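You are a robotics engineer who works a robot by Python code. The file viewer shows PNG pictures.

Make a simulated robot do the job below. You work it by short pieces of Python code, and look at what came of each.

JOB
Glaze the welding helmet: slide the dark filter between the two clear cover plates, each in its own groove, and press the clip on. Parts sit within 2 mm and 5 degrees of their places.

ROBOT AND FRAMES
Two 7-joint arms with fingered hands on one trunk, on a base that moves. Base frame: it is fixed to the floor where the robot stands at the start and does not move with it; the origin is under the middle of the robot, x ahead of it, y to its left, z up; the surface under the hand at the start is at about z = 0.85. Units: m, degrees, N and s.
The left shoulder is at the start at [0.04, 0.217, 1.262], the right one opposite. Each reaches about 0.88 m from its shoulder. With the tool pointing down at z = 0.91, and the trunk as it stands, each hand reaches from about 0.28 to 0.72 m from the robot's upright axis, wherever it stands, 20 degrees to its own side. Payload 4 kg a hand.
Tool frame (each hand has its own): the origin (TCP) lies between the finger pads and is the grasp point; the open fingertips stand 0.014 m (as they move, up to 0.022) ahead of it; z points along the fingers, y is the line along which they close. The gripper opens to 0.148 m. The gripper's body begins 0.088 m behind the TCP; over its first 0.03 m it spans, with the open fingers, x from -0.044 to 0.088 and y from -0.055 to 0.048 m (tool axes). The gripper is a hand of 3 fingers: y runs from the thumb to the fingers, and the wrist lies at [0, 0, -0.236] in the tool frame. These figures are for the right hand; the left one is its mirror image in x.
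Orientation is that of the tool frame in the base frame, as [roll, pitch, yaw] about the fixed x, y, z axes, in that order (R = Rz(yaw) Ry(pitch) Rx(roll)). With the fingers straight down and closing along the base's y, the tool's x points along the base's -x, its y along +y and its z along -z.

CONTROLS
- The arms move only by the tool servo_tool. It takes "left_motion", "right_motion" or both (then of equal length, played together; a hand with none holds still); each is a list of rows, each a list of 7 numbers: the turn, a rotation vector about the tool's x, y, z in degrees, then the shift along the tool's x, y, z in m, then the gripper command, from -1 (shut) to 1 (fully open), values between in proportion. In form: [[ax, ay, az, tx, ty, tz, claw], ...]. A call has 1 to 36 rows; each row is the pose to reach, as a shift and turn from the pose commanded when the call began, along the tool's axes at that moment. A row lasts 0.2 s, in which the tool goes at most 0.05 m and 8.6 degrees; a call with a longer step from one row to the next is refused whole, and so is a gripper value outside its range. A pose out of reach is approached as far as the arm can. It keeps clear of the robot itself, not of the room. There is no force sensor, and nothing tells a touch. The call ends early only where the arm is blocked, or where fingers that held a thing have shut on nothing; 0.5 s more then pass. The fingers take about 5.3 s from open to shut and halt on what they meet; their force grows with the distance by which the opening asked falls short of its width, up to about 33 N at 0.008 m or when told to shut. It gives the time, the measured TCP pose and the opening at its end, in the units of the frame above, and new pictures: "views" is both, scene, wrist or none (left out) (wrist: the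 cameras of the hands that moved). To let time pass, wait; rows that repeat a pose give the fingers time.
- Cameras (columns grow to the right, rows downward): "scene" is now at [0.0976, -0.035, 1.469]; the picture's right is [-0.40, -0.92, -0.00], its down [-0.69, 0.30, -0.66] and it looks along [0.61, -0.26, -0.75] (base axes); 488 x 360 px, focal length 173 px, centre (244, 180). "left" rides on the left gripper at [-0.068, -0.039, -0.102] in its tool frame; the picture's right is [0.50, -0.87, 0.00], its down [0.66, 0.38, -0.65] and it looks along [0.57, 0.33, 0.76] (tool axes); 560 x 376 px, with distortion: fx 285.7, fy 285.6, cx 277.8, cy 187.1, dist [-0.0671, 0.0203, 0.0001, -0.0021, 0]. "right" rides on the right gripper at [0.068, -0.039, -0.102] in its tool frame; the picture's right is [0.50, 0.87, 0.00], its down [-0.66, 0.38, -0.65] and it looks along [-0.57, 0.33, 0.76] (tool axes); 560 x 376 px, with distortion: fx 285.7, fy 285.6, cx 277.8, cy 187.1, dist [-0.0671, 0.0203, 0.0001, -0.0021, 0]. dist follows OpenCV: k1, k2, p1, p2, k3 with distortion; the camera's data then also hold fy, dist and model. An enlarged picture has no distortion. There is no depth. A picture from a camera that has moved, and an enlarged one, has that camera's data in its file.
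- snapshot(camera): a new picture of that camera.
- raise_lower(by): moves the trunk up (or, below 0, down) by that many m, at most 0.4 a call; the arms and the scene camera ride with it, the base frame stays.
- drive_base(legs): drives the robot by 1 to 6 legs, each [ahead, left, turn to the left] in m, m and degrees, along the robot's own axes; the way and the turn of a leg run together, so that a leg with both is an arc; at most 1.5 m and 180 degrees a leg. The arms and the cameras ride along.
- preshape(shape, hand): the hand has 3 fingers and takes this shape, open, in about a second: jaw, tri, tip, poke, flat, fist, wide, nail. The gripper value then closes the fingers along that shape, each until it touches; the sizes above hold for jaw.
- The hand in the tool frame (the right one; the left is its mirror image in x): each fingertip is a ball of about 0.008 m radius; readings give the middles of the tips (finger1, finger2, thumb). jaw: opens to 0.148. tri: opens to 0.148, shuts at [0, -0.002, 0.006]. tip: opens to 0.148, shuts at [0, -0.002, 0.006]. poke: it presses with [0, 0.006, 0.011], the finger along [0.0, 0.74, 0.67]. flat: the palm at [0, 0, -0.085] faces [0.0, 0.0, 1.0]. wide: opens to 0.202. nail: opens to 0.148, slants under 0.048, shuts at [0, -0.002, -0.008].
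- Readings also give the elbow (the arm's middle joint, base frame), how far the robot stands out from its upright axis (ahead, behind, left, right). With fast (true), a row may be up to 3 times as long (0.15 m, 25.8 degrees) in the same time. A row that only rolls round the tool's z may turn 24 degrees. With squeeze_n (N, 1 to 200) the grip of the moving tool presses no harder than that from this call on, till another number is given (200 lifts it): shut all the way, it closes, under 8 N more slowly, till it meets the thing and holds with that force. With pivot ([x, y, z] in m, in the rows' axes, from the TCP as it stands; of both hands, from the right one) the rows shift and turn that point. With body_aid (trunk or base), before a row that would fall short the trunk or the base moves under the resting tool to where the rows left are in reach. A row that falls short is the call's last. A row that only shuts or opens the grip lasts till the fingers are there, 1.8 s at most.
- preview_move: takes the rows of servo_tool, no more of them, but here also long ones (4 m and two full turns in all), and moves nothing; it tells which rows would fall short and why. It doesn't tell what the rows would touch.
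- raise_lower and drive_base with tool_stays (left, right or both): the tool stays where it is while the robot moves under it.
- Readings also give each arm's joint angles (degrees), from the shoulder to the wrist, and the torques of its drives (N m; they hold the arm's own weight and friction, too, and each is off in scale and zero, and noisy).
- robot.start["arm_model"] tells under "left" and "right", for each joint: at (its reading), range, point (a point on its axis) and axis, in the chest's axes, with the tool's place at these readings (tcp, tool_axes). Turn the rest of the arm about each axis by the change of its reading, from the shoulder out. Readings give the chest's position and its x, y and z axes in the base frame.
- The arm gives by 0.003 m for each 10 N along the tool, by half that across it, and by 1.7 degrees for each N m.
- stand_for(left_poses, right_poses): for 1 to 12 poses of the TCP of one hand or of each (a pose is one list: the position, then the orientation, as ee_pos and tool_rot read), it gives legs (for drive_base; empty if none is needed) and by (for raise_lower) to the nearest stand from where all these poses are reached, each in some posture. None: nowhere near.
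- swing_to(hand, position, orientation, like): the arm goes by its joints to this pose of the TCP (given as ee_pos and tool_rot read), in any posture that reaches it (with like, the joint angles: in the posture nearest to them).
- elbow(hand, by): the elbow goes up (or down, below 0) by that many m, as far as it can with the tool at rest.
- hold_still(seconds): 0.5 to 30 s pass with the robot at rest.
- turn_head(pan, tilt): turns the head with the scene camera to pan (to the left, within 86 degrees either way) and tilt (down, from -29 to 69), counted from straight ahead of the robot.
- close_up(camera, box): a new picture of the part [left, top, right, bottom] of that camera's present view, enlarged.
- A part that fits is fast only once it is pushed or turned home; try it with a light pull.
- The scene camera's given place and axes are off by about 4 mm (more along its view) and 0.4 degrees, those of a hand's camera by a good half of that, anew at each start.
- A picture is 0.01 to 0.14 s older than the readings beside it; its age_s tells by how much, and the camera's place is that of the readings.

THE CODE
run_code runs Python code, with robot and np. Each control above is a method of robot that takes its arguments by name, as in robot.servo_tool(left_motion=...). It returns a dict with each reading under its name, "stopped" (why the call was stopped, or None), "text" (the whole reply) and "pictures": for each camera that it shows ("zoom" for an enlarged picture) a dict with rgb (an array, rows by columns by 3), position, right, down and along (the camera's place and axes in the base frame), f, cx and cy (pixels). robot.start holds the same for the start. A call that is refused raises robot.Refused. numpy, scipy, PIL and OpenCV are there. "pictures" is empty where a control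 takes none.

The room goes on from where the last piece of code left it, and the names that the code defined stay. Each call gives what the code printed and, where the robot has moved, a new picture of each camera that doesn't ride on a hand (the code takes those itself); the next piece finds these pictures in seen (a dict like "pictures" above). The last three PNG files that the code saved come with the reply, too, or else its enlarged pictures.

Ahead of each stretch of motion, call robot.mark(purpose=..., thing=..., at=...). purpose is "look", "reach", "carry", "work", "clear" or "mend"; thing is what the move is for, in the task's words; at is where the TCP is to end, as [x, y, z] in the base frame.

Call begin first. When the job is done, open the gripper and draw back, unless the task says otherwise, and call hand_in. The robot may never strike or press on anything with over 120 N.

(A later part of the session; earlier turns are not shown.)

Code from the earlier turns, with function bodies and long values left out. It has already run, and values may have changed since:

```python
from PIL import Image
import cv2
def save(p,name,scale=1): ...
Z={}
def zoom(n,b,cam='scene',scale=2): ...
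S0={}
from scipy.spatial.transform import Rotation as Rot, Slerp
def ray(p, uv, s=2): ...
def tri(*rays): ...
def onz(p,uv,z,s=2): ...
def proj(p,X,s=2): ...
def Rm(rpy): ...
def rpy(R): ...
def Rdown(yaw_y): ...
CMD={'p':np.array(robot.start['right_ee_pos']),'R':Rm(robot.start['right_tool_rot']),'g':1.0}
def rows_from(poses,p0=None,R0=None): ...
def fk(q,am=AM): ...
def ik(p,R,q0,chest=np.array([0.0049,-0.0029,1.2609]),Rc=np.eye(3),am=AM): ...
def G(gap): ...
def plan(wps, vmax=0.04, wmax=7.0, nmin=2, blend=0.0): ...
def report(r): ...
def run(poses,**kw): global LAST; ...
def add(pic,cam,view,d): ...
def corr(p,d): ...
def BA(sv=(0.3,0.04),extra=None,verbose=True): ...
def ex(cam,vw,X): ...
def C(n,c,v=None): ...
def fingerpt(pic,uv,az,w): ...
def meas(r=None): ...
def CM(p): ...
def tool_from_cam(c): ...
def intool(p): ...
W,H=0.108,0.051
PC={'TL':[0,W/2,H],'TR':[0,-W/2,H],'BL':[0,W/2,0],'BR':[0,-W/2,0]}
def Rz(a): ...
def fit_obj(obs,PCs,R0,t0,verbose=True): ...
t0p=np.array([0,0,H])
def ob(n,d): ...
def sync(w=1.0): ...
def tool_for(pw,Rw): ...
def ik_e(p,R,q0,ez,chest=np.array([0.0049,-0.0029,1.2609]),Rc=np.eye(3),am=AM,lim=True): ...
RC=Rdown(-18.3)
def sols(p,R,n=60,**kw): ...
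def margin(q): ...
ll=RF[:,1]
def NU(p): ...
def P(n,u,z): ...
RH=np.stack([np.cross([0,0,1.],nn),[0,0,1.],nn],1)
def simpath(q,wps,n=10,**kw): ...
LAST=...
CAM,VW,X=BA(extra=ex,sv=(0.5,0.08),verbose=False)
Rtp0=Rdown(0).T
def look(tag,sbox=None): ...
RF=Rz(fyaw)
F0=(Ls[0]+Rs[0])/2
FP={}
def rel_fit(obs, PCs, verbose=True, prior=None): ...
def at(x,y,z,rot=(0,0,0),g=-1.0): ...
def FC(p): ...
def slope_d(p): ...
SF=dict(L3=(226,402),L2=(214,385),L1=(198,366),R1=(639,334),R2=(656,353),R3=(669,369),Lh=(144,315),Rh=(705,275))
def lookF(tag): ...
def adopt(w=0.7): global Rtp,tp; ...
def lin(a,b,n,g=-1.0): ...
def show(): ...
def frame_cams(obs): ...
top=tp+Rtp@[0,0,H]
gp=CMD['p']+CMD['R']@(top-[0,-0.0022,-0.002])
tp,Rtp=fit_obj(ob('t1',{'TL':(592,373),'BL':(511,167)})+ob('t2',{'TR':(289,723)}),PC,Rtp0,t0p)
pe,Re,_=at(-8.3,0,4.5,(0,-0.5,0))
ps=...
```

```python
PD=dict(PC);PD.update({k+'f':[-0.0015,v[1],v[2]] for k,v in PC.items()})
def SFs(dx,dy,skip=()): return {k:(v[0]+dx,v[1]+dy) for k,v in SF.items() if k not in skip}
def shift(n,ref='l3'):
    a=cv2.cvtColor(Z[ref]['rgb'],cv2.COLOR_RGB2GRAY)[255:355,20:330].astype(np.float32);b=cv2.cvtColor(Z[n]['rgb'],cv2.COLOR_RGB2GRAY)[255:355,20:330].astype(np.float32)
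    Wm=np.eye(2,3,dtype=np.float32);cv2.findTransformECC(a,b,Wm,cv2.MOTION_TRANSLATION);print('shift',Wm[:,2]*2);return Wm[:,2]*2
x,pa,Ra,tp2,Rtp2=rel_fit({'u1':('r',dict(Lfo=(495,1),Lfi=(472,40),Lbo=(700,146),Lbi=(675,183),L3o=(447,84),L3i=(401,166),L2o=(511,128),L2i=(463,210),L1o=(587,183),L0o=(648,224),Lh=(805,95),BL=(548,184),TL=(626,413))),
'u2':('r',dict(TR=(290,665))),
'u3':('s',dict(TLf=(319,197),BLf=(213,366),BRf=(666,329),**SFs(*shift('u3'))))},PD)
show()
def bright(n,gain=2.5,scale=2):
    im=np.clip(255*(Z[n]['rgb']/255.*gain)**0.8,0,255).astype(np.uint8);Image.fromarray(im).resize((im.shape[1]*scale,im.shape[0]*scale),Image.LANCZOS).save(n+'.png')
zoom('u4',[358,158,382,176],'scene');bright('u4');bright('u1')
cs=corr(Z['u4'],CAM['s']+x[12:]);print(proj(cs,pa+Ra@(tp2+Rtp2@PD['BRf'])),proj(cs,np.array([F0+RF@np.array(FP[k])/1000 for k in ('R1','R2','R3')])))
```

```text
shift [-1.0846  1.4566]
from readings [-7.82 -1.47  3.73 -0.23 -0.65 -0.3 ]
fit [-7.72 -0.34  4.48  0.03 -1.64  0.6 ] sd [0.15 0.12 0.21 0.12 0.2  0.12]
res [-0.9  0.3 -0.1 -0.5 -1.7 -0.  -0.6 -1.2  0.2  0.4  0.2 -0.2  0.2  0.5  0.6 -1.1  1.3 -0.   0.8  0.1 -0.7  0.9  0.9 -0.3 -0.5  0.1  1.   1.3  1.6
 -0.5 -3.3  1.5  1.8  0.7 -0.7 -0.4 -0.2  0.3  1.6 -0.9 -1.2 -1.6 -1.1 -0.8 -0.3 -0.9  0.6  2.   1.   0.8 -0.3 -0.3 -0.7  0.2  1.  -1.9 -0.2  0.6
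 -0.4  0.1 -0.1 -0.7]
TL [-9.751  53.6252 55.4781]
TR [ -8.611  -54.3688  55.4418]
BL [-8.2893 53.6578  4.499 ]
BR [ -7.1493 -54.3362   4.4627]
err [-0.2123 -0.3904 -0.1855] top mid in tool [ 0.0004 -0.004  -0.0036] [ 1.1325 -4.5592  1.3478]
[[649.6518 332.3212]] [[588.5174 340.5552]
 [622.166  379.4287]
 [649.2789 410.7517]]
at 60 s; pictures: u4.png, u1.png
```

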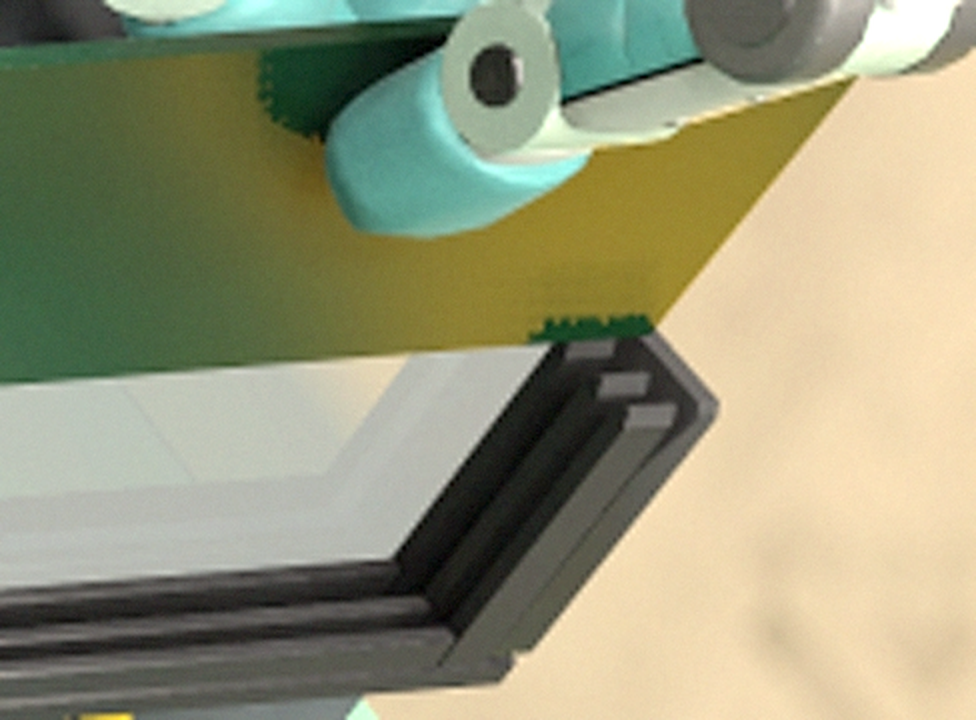

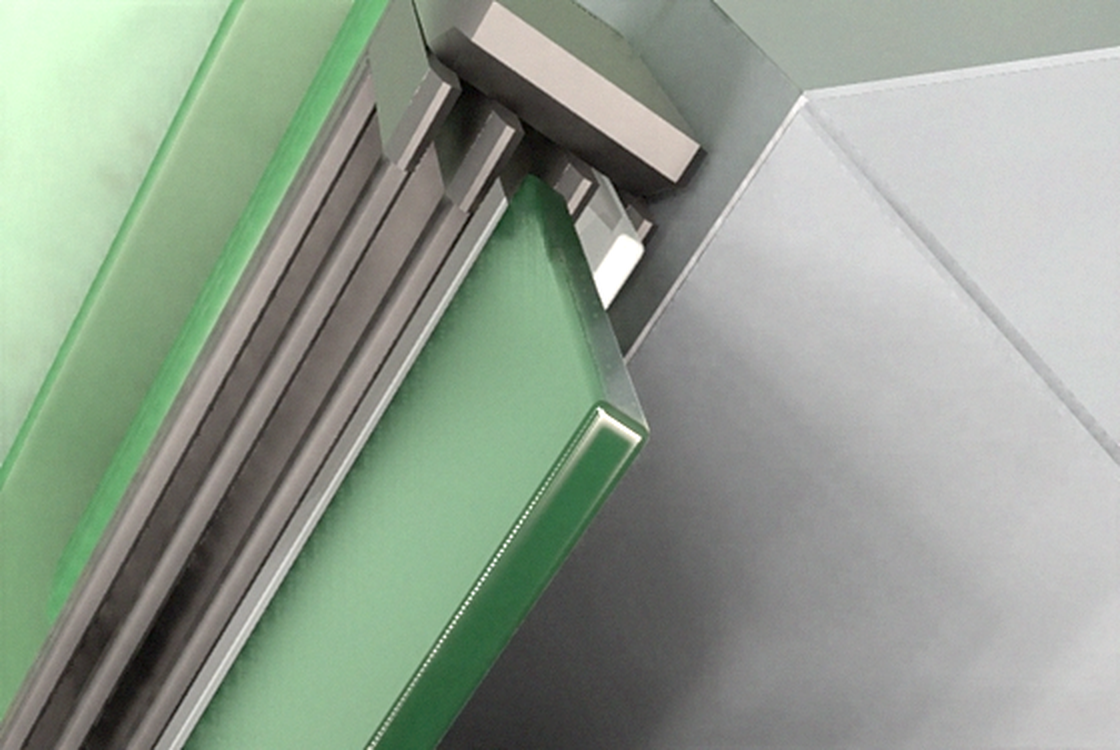

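```python
adopt(0.5)
b=[-8.35,0,1.8,0,-0.8,0];c=[-8.35,0,-2.0,0,-0.8,0]
robot.mark(purpose='work',thing='dark filter',at=list(map(float,at(-8.3,0,-15,c[3:])[0])))
r=run(lin(x[:6],b,3)+lin(b,c,4));sync(0)
lookF('v');bright('v1',1.8);bright('v3',1.8)
```

```text
stopped None
t 62.0
right_ee_pos [0.3498, -0.6069, 1.066]
right_tool_rot [-176.0, 0.9, 70.6]
right_finger_gap 0.0015
right_fingertips [[0.0073, 0.0035, 0.0064], [-0.0065, 0.0048, 0.0057], [-0.0001, -0.01, 0.007]]
right_joint angles [-12.1, 109.7, -5.6, 88.3, 138.2, -92.0, 43.3]
right_joint torques [7.58, 16.78, 6.94, -3.28, -0.02, 0.1, -0.01]
right_elbow [0.0933, -0.5593, 1.3727]
chest position [0.0039, -0.0032, 1.2615]
cmd [ 0.3477 -0.6091  1.0657] [-176.2539    1.1666   70.6867]
cam in tool [ 0.065  -0.04   -0.1009]
cam-pose minus cmd [ 0.1758 -0.5753 -0.1346] [ 0.36    0.0338 -0.208 ]
at 62 s; pictures: scene, v2.png, v1.png, v3.png
```

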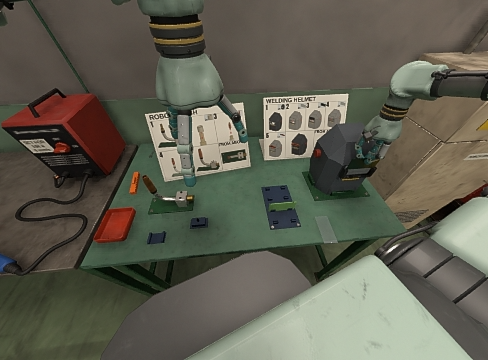

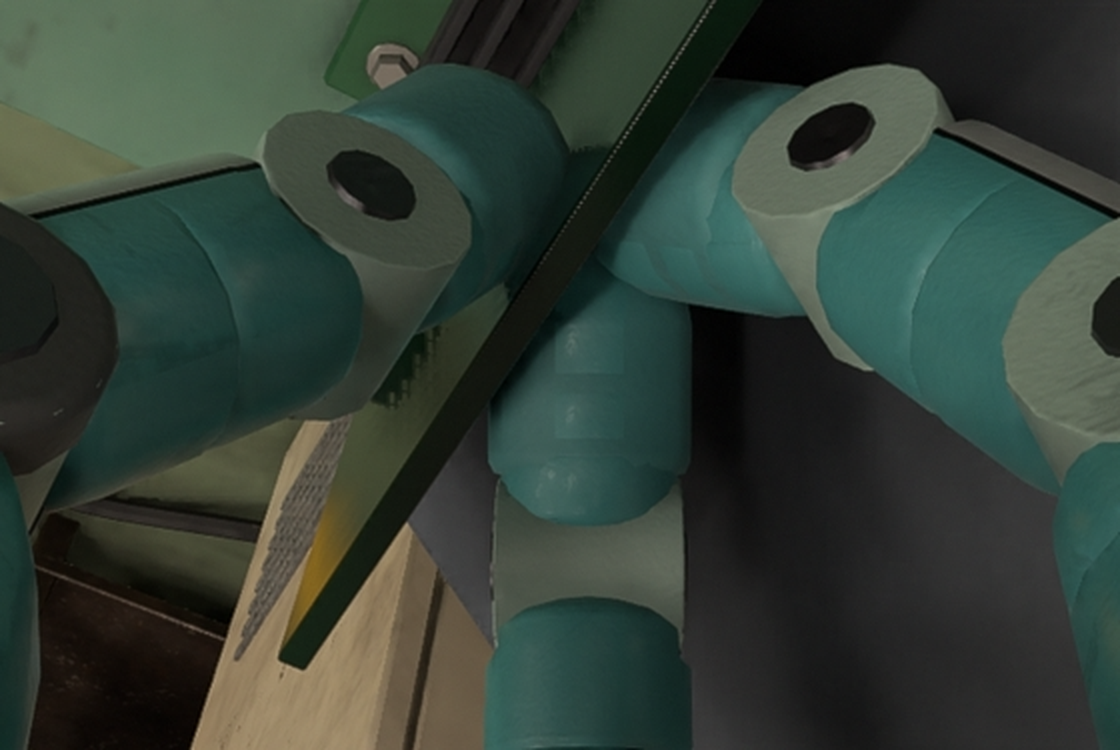

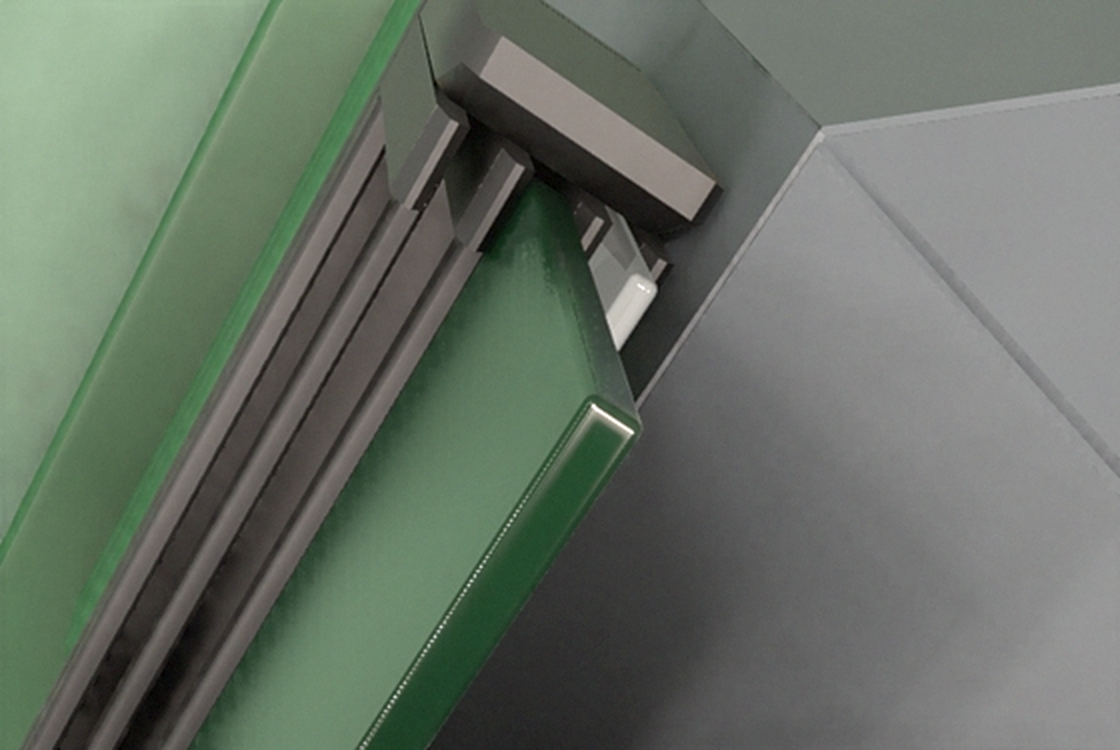

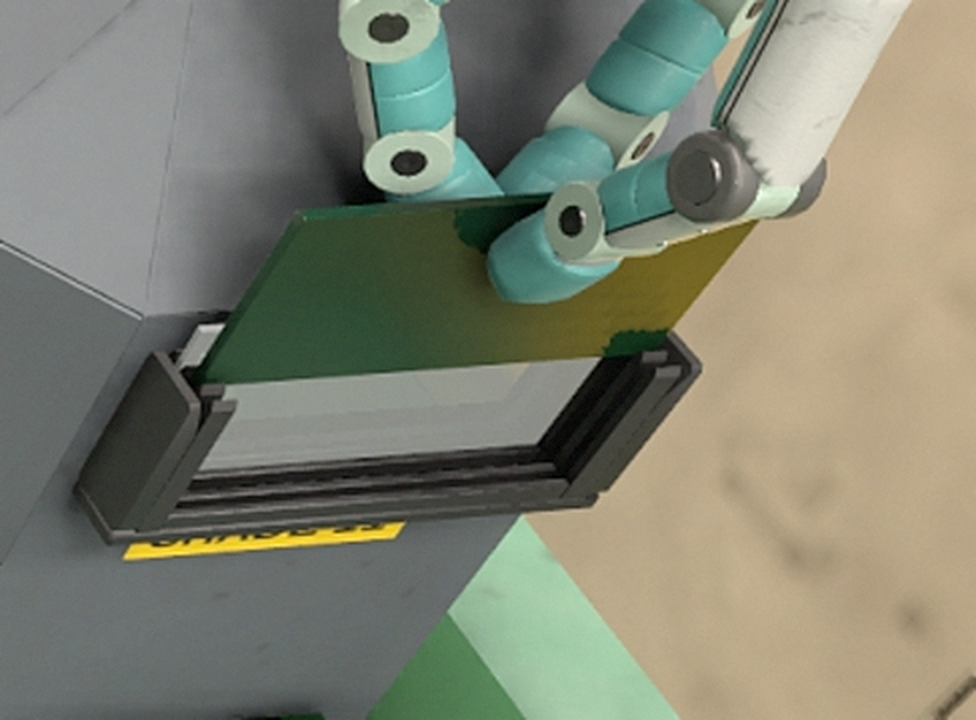

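```python
x,pa,Ra,tp2,Rtp2=rel_fit({'v1':('r',dict(Lfo=(504,36),Lfi=(480,76),Lbo=(717,183),Lbi=(692,221),L3o=(456,123),L3i=(409,207),L2o=(521,167),L2i=(473,251),L1o=(600,219),L0o=(664,261),Lh=(822,132),BL=(552,186),TL=(618,407))),
'v2':('r',dict(TR=(290,666))),
'v3':('s',dict(TLf=(303,221),**SFs(*shift('v3'),skip=('L1','R1'))))},PD)
show()
for k,v in PC.items(): print(k,'if unmoved',FC(pa+Ra@(tp+Rtp@v)))
for t in LAST['right_fingertips'][:2]+[[0.0234,0.0135,-0.010]]: print('tip',FC(pa+Ra@t),slope_d(pa+Ra@t))
```

```text
shift [-1.0994  1.401 ]
from readings [-8.12 -0.21 -2.12  0.33 -0.66 -0.21]
fit [-8.91  0.31 -2.39  0.15 -1.26 -0.11] sd [0.22 0.13 0.36 0.18 0.22 0.17]
res [-1.2  0.7 -0.1 -0.  -1.6 -0.2 -0.7 -1.3 -0.4  0.1 -0.3 -0.4  0.3  0.2  0.4 -1.2  1.6  1.3  0.9  1.2  0.8 -0.3 -0.   0.   0.3 -0.1  0.  -0.   0.5
  0.3 -0.8 -0.6 -0.3  0.1 -0.9 -1.  -0.1 -1.1  0.4  1.8  1.2  0.6 -0.3 -0.6 -0.4 -0.1 -0.3 -0.6  0.   0.5  0.1 -0.   0.1 -0.8]
TL [-9.9351 54.1789 48.745 ]
TR [-10.1404 -53.8206  48.4584]
BL [-8.8095 54.312  -2.2424]
BR [ -9.0148 -53.6874  -2.529 ]
err [-0.706   0.1657 -0.2065] top mid in tool [ 0.0004 -0.0042 -0.0034] [ 1.011  -5.2479  1.3915]
TL if unmoved [-9.5987 54.1564 49.0698]
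TR if unmoved [ -9.9045 -53.8419  48.5411]
BL if unmoved [-9.084  54.4046 -1.927 ]
BR if unmoved [ -9.3898 -53.5937  -2.4557]
tip [-2.8345  6.7409 38.1973] 20.394708728432384
tip [-1.8446 -7.078  39.0201] 20.121521344042556
tip [ 8.6955 22.7911 53.6123] 20.80472895263332
at 62 s; pictures: none, as the robot has not moved
```

```python
adopt(0.5)
b=[-8.5,0,-5,0,-1.2,0];c=[-8.45,0,-13.5,0,-1.0,0]
r=run(lin(x[:6],b,2)+lin(b,c,4));sync(0)
lookF('w');bright('w1',1.8);bright('w3',1.8)
```

```text
stopped None
t 63.8
right_ee_pos [0.3491, -0.6084, 1.0561]
right_tool_rot [-176.0, 0.9, 70.6]
right_finger_gap 0.0015
right_fingertips [[0.0073, 0.0035, 0.0064], [-0.0065, 0.0048, 0.0057], [-0.0008, -0.0112, 0.0076]]
right_joint angles [-12.9, 108.6, -5.1, 88.7, 136.7, -91.2, 43.5]
right_joint torques [7.52, 17.52, 7.03, -3.63, 0.14, 0.0, -0.05]
right_elbow [0.0968, -0.5626, 1.3625]
chest position [0.0031, -0.0031, 1.2605]
cmd [ 0.3476 -0.6091  1.0544] [-175.7642    1.0495   70.6427]
cam in tool [ 0.0659 -0.0397 -0.0987]
cam-pose minus cmd [-0.0611 -1.3239 -0.9389] [ 0.1124 -0.3668 -0.1744]
at 64 s; pictures: scene, w2.png, w1.png, w3.png
```

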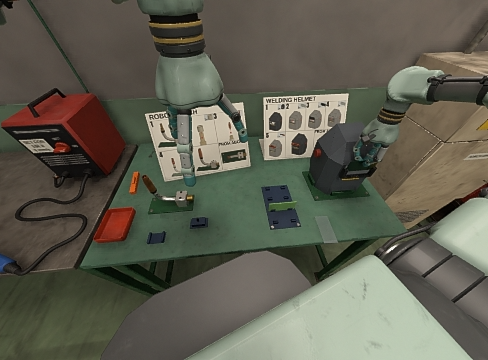

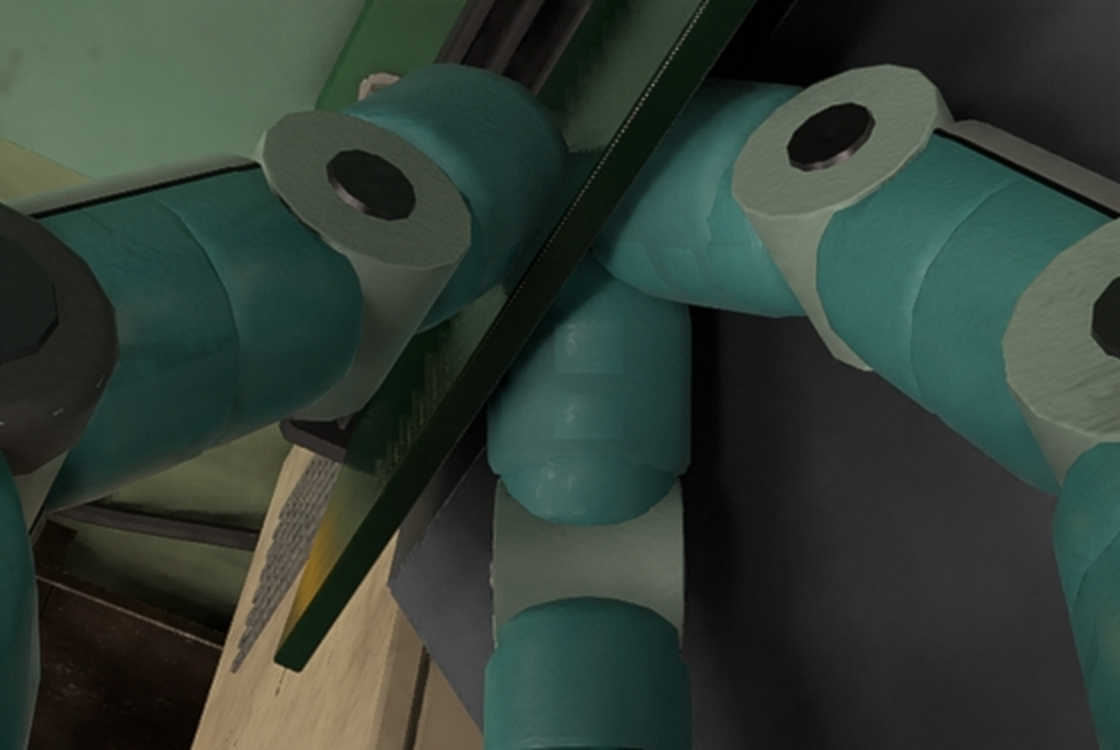

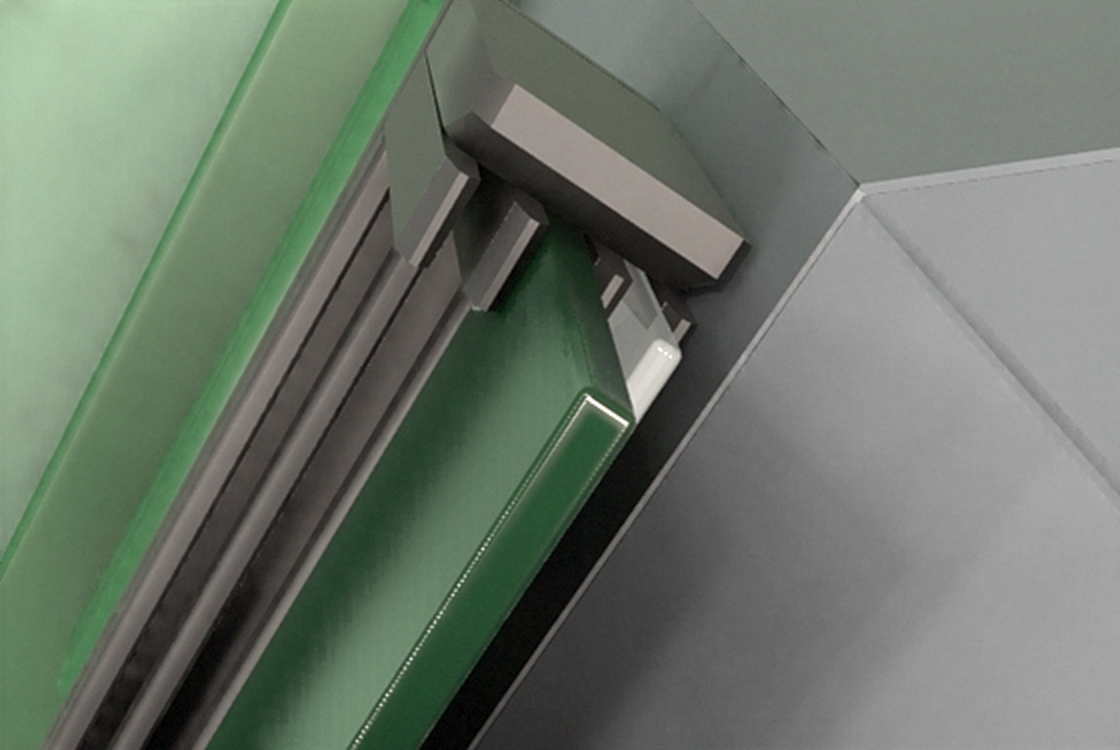

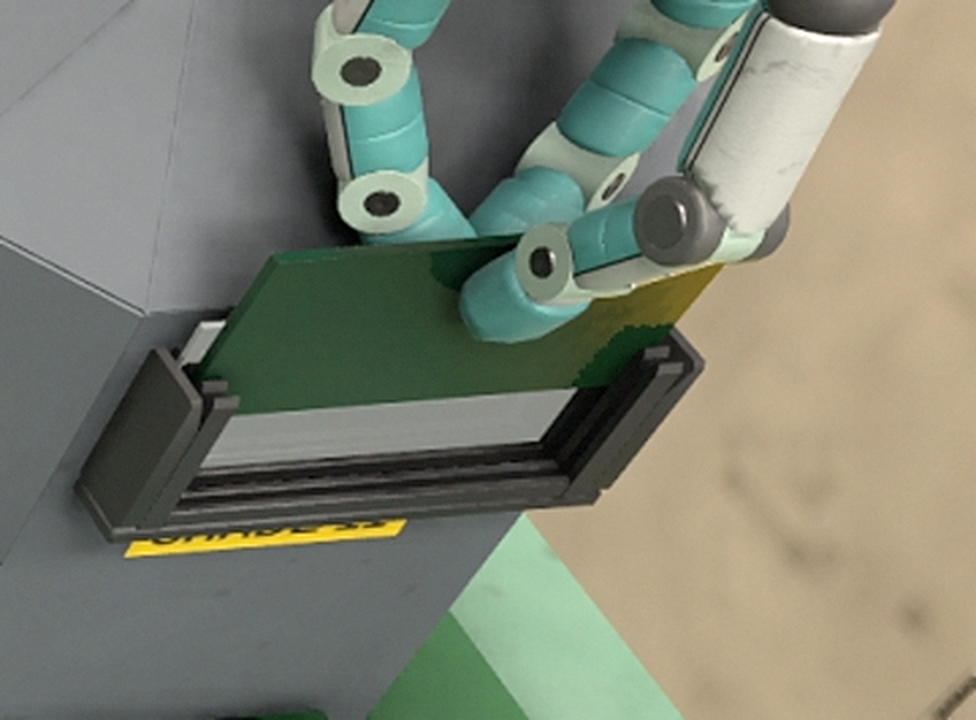

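```python
robot.mark(purpose='clear',thing='dark filter',at=list(map(float,CMD['p'])))
c2_=list(c);c2_[2]=-15
r=run(lin(c,c2_,1)+lin(c2_,c2_,2,G(0.0105)));sync(0)
lookF('x');bright('x1',1.8);bright('x3',1.8)
```

```text
stopped None
t 65.2
right_ee_pos [0.3493, -0.6081, 1.053]
right_tool_rot [-176.0, 0.9, 70.6]
right_finger_gap 0.0096
right_fingertips [[0.0113, 0.0056, 0.0061], [-0.0109, 0.0066, 0.0062], [0.0006, -0.0152, 0.0065]]
right_joint angles [-13.0, 108.6, -5.1, 88.7, 136.6, -91.2, 43.5]
right_joint torques [7.55, 17.5, 7.09, -3.48, 0.06, 0.04, -0.03]
right_elbow [0.0983, -0.5623, 1.3657]
chest position [0.0031, -0.0031, 1.2606]
cmd [ 0.3476 -0.6091  1.0529] [-175.7642    1.0495   70.6427]
cam in tool [ 0.0669 -0.0404 -0.1007]
cam-pose minus cmd [ 0.0678 -0.0806 -0.3388] [-0.0369 -0.3671 -0.0778]
at 65 s; pictures: scene, x2.png, x1.png, x3.png
```

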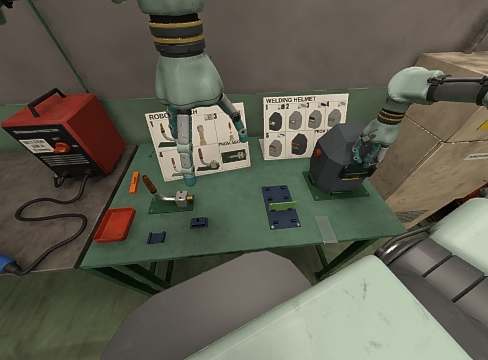

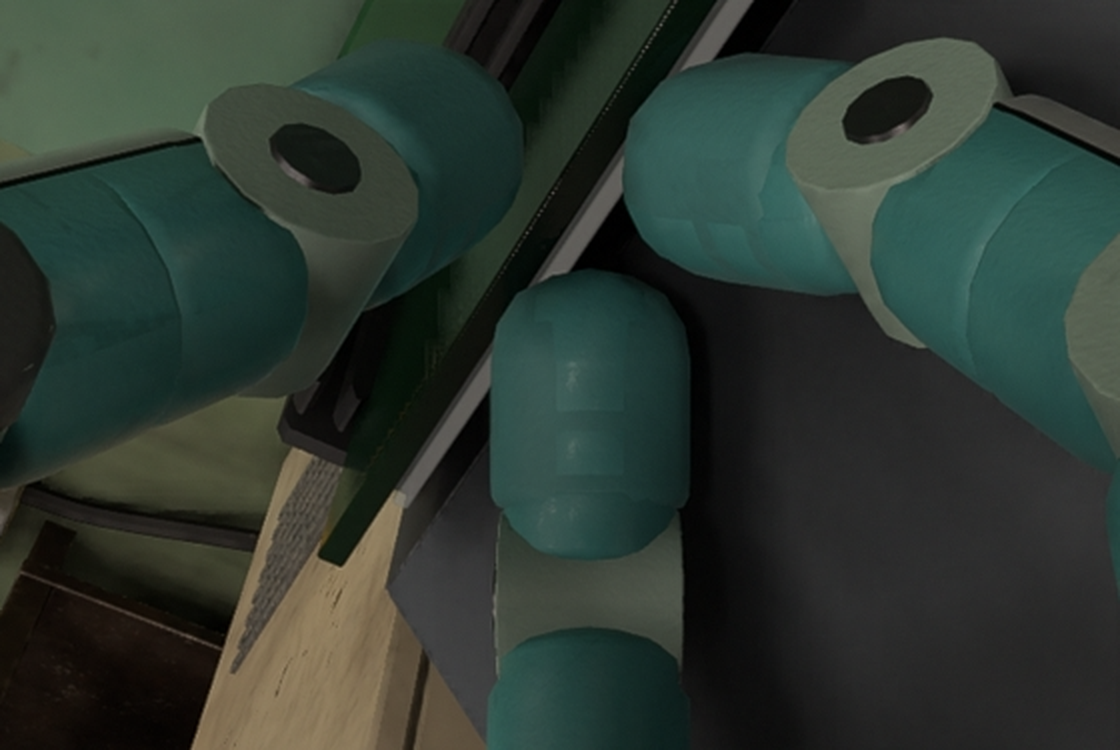

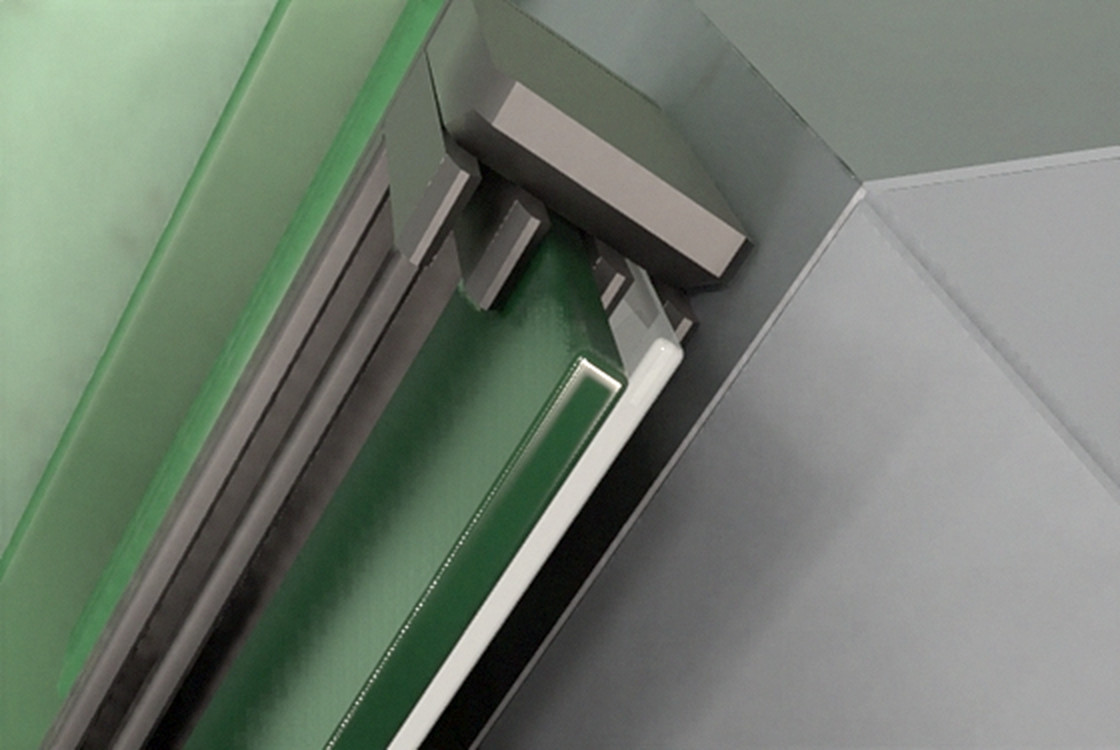

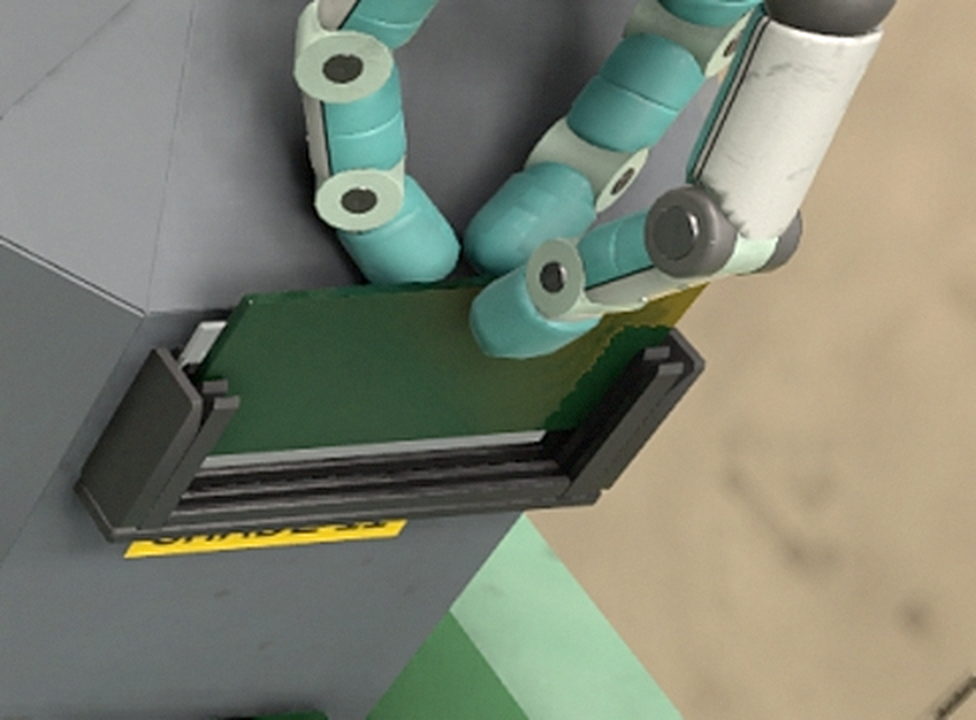

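```python
p0=CMD['p'].copy();R0=CMD['R'].copy()
robot.mark(purpose='clear',thing='dark filter',at=list(map(float,p0+[0,0,0.016])))
r=run([(p0+RF@[0.0007,0,0.003],R0,G(0.014)),(p0+RF@[0.001,0,0.009],R0,G(0.014)),(p0+RF@[0.001,0,0.015],R0,G(0.014))]);sync(0)
lookF('y');bright('y1',1.8);bright('y3',1.8)
```

```text
stopped None
t 66.4
right_ee_pos [0.3505, -0.6077, 1.0682]
right_tool_rot [-176.1, 0.9, 70.5]
right_finger_gap 0.0137
right_fingertips [[0.0129, 0.0071, 0.0056], [-0.0128, 0.0084, 0.0066], [0.0001, -0.0159, 0.0063]]
right_joint angles [-12.0, 110.0, -5.3, 88.0, 138.7, -92.6, 43.3]
right_joint torques [7.87, 17.81, 7.06, -3.89, 0.13, -0.1, -0.07]
right_elbow [0.0964, -0.561, 1.3776]
chest position [0.003, -0.0029, 1.2606]
cmd [ 0.3486 -0.6094  1.0679] [-175.7642    1.0495   70.6427]
cam in tool [ 0.066  -0.0402 -0.1021]
cam-pose minus cmd [ 0.1342 -0.1669  1.0774] [ 0.0231 -0.3396 -0.1028]
at 66 s; pictures: scene, y2.png, y1.png, y3.png
```

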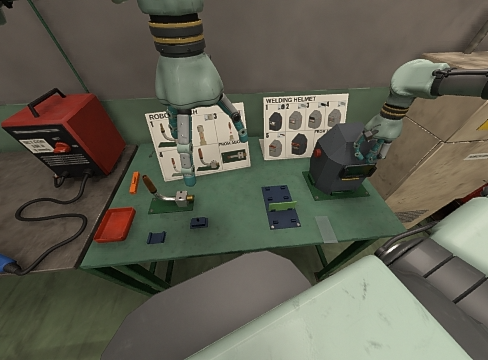

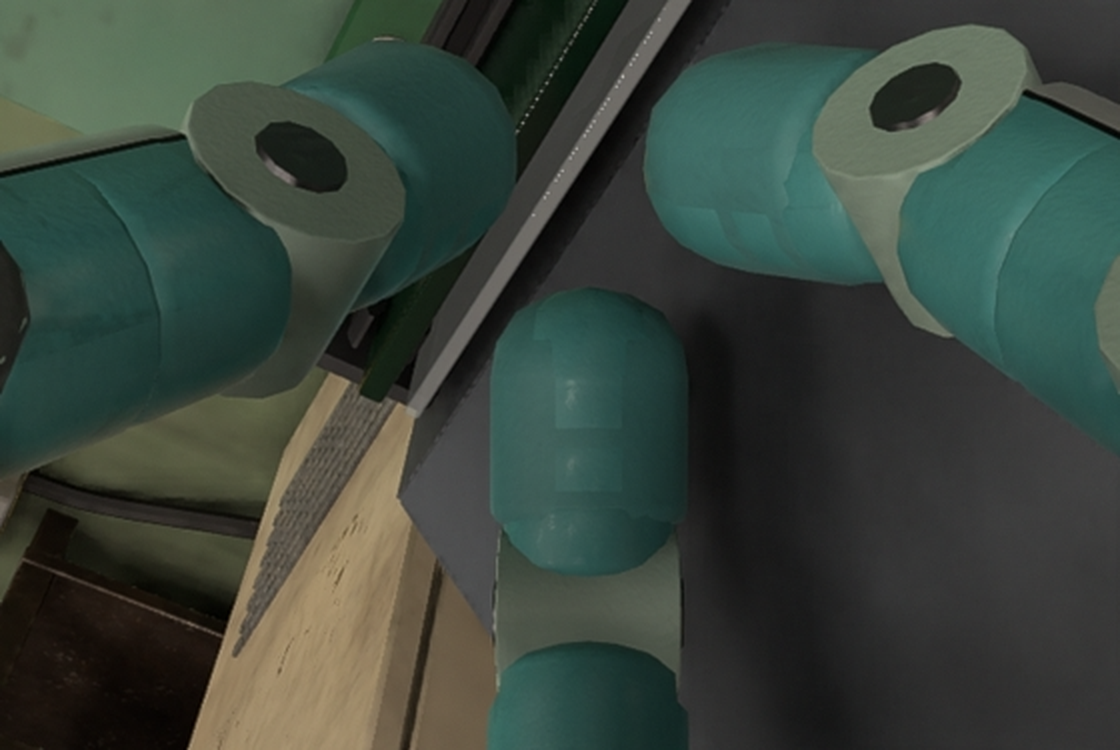

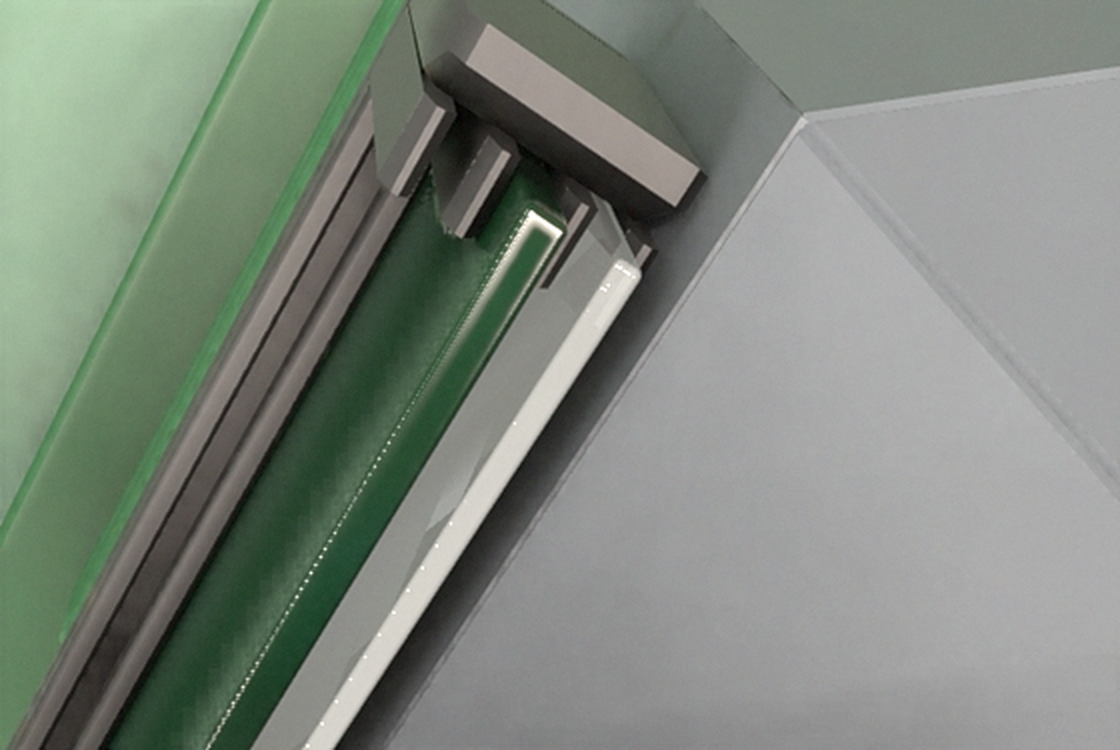

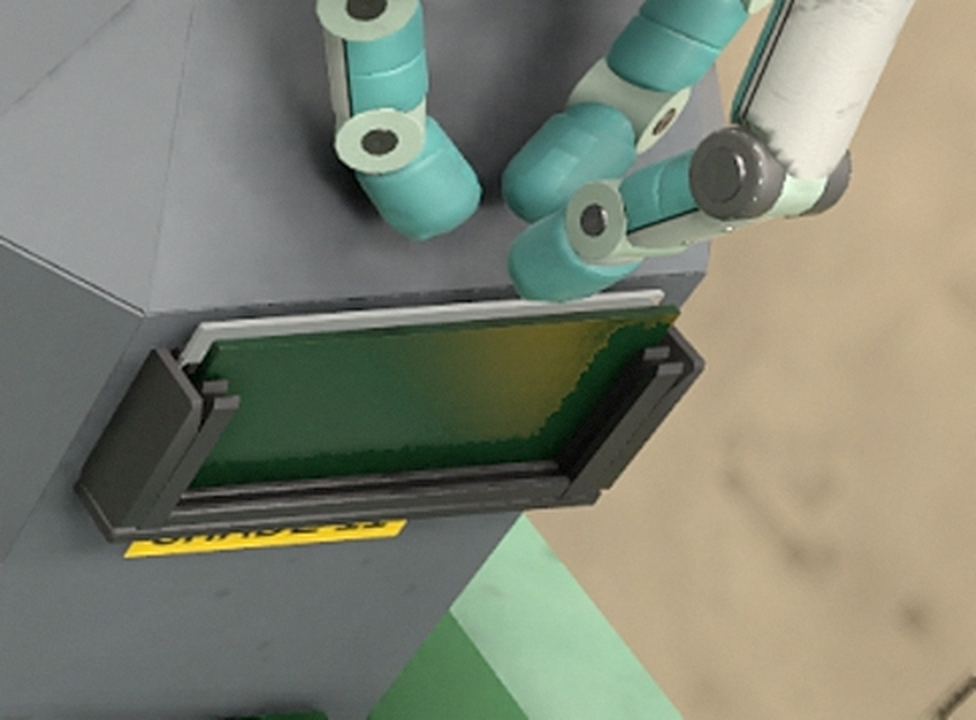

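```python
dr,ds=frame_cams({'y1':('r',dict(Lfo=(489,23),Lfi=(466,62),Lbo=(701,170),Lbi=(676,207),L3o=(442,110),L3i=(395,193),L2o=(507,154),L2i=(459,236),L1o=(584,205),L0o=(648,247),Lh=(805,118))),'y2':('r',dict(Rh=(397,497))),'y3':('s',SFs(*shift('y3'),skip=('L1','R1')))})
for n,a,b_ in (('y1',(550,213),(217,344)),('y2',(369,399),(679,310))):
    X_,e=tri(ray(corr(Z[n],dr),a),ray(corr(Z['y3'],ds),b_));print(FC(X_),e)
pa,Ra=tool_from_cam(corr(Z['y1'],dr))
rho=0.0153;tt2=np.array([[.866*rho,rho/2,.006],[-.866*rho,rho/2,.006],[0,-rho,.006]])
def drawballs(n,cam_,Ps,rad=0.008,gain=1.5):
    im=cv2.resize(np.clip(Z[n]['rgb']*gain,0,255).astype(np.uint8),None,fx=2,fy=2,interpolation=cv2.INTER_CUBIC)
    for c_ in Ps:
        d=c_-cam_['position'];d/=np.linalg.norm(d);e1=np.cross(d,[0,0,1.]);e1/=np.linalg.norm(e1);e2=np.cross(d,e1)
        th=np.linspace(0,2*np.pi,40);cv2.polylines(im,[proj(cam_,c_+rad*(np.outer(np.cos(th),e1)+np.outer(np.sin(th),e2))).round().astype(np.int32)],True,(255,0,0),1)
    Image.fromarray(im).save(n+'.png')
zoom('y4',[350,146,382,170],'scene')
drawballs('y4',corr(Z['y4'],ds),tt2@Ra.T+pa);drawballs('y2',corr(Z['y2'],dr),tt2@Ra.T+pa)
Z['w0']=S0['right'];rho=0.082
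drawballs('w0',intool(Z['w0']),np.array([[.866*rho,rho/2,.006],[-.866*rho,rho/2,.006],[0,-rho,.006]]),gain=1.0)
for k in ['fp0','fp1','fp2','fp3','baseNR']: print(k,NU(X[k]))
ce=C('e5','r','r3');print('edge',NU(onz(ce,(656,0),0.847)),NU(onz(ce,(721,749),0.847)),NU(onz(ce,(647,0),0.8487)))
def RHt(t): return Rot.from_rotvec(ll*np.radians(t)).as_matrix()@RH
print(NU(RHt(15)[:,2]))
for u in (0.35,0.40,0.45):
    w=[(P(0.38,0.33,0.93),Rdown(68.4)),(P(0.38,0.33,0.863),Rdown(68.4)),(P(0.352,u,0.863),RC),(P(0.33,u,0.885),RC),(P(0.29,u,0.885),RHt(55)),(P(0.285,u,0.862),RHt(15)),(P(0.318,u,0.853),RHt(15)),(P(0.33,u,0.89),RHt(15)),(P(0.44,u+0.02,0.96),RHt(45)),(P(0.49,0.469,1.08),RC)]
    print(u,robot.preview_move(right_motion=rows_from([(p,R,0) for p,R in w]))['text'])
    simpath(np.array(LAST['right_joint angles']),w)
```

```text
shift [ 0.5316 -1.0851]
max res 2.0
[-8.881  54.2985  9.9624] [0.07, 0.07]
[ -8.3687 -53.6584   9.3961] [0.09, 0.09]
fp0 [0.4274 0.3663 0.8505]
fp1 [0.4296 0.3162 0.8503]
fp2 [0.3222 0.3102 0.8506]
fp3 [0.3199 0.361  0.8508]
baseNR [0.3927 0.249  0.8523]
edge [0.328  0.3922 0.847 ] [0.3278 0.2439 0.847 ] [0.33   0.3936 0.8487]
[ 0.9659  0.     -0.2588]
0.35 right hand would fall short: row 5, 6, 7, 8, 9 (row 5: joint 4 at its end (1 is at the shoulder); short by 0.029 m and 24.0 degrees; another posture of the arm reaches the last pose; with body_aid the robot looks for a place from which the rows are in reach)
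right fingertips at the last pose, as now bent (base frame): [[0.331, -0.588, 1.074], [0.323, -0.613, 1.074], [0.304, -0.593, 1.074]]
   [0.38 0.33 0.93] [ 10.  97. -39. 133.  96. -75.  -4.] err 0.0 margin 11 elbow [ 0.06 -0.58  1.3 ]
   [0.38  0.33  0.863] [  6.  89. -43. 128.  85. -74.  -4.] err 0.0 margin 11 elbow [ 0.07 -0.58  1.24]
   [0.352 0.35  0.863] [  3.  95. -49. 130.  78. -62.  82.] err 0.0 margin 14 elbow [ 0.06 -0.58  1.28]
   [0.33  0.35  0.885] [  3. 101. -51. 136.  75. -59.  86.] err 0.0 margin 8 elbow [ 0.06 -0.58  1.31]
   [0.29  0.35  0.885] [-66. 102. -35. 144. -19. -89. 168.] err 21.4 margin 0 elbow [ 0.11 -0.58  1.27]
   [0.285 0.35  0.862] [-55.  61. -39. 121. -56. -98. 162.] err 12.8 margin 0 elbow [-0.1  -0.53  1.13]
   [0.318 0.35  0.853] [-50.  62. -38. 120. -54. -94. 160.] err 0.0 margin 10 elbow [-0.09 -0.53  1.13]
   [0.33 0.35 0.89] [-55.  68. -35. 127. -49. -97. 159.] err 0.0 margin 11 elbow [-0.07 -0.55  1.15]
   [0.44 0.37 0.96] [-35. 120. -44. 142. -11. -73. 172.] err 0.0 margin 0 elbow [ 0.15 -0.54  1.39]
   [0.49  0.469 1.08 ] [-21. 139. -39.  97. -35.  49. 150.] err 0.0 margin 0 elbow [ 0.16 -0.47  1.5 ]
0.4 every row is in reach
right fingertips at the last pose, as now bent (base frame): [[0.331, -0.588, 1.074], [0.323, -0.613, 1.074], [0.304, -0.593, 1.074]]
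   [0.38 0.33 0.93] [ 10.  97. -39. 133.  96. -75.  -4.] err 0.0 margin 11 elbow [ 0.06 -0.58  1.3 ]
   [0.38  0.33  0.863] [  6.  89. -43. 128.  85. -74.  -4.] err 0.0 margin 11 elbow [ 0.07 -0.58  1.24]
   [0.352 0.4   0.863] [  4. 102. -56. 125.  79. -49.  70.] err 0.0 margin 17 elbow [ 0.05 -0.58  1.31]
   [0.33  0.4   0.885] [  5. 107. -59. 130.  76. -45.  72.] err 0.0 margin 14 elbow [ 0.05 -0.57  1.35]
   [0.29  0.4   0.885] [  43.  107. -128.  141.  -22.  -60.  141.] err 0.0 margin 2 elbow [-0.03 -0.57  1.31]
   [0.285 0.4   0.862] [-63.  65. -32. 116. -58. -97. 172.] err 76.6 margin 0 elbow [-0.1  -0.54  1.16]
   [0.318 0.4   0.853] [-58.  66. -31. 114. -56. -93. 170.] err 0.0 margin 0 elbow [-0.08 -0.54  1.15]
   [0.33 0.4  0.89] [-65.  72. -27. 122. -50. -98. 171.] err 0.0 margin 1 elbow [-0.06 -0.56  1.19]
   [0.44 0.42 0.96] [ 19. 112. -81. 135. -12. -47. 141.] err 13.8 margin 0 elbow [ 0.01 -0.57  1.37]
   [0.49  0.469 1.08 ] [-30. 147. -46.  97. -10.  47. 130.] err 0.0 margin 0 elbow [ 0.2  -0.43  1.51]
0.45 every row is in reach
right fingertips at the last pose, as now bent (base frame): [[0.331, -0.588, 1.074], [0.323, -0.613, 1.074], [0.304, -0.593, 1.074]]
   [0.38 0.33 0.93] [ 10.  97. -39. 133.  96. -75.  -4.] err 0.0 margin 11 elbow [ 0.06 -0.58  1.3 ]
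   [0.38  0.33  0.863] [  6.  89. -43. 128.  85. -74.  -4.] err 0.0 margin 11 elbow [ 0.07 -0.58  1.24]
   [0.352 0.45  0.863] [  4. 105. -61. 118.  85. -38.  54.] err 0.0 margin 17 elbow [ 0.05 -0.58  1.34]
   [0.33  0.45  0.885] [  5. 110. -65. 123.  82. -35.  56.] err 0.0 margin 21 elbow [ 0.04 -0.57  1.37]
   [0.29  0.45  0.885] [  75.  128. -138.  133.   -2.  -30.   95.] err 0.0 margin 9 elbow [-0.17 -0.52  1.29]
   [0.285 0.45  0.862] [  98.  147. -147.  118. -108.  -18.  172.] err 76.5 margin 0 elbow [-0.25 -0.43  1.2 ]
   [0.318 0.45  0.853] [ 105.  147. -147.  116. -111.  -14.  172.] err 75.7 margin 0 elbow [-0.24 -0.43  1.16]
   [0.33 0.45 0.89] [ 103.  147. -147.  117. -109.  -18.  172.] err 67.1 margin 0 elbow [-0.24 -0.43  1.17]
   [0.44 0.47 0.96] [  56.  116. -106.  127.   -0.  -28.  110.] err 27.7 margin 0 elbow [-0.08 -0.56  1.33]
   [0.49  0.469 1.08 ] [-30. 147. -46.  97. -10.  47. 130.] err 0.0 margin 0 elbow [ 0.2  -0.43  1.51]
at 66 s; pictures: scene, y4.png, y2.png, w0.png
```

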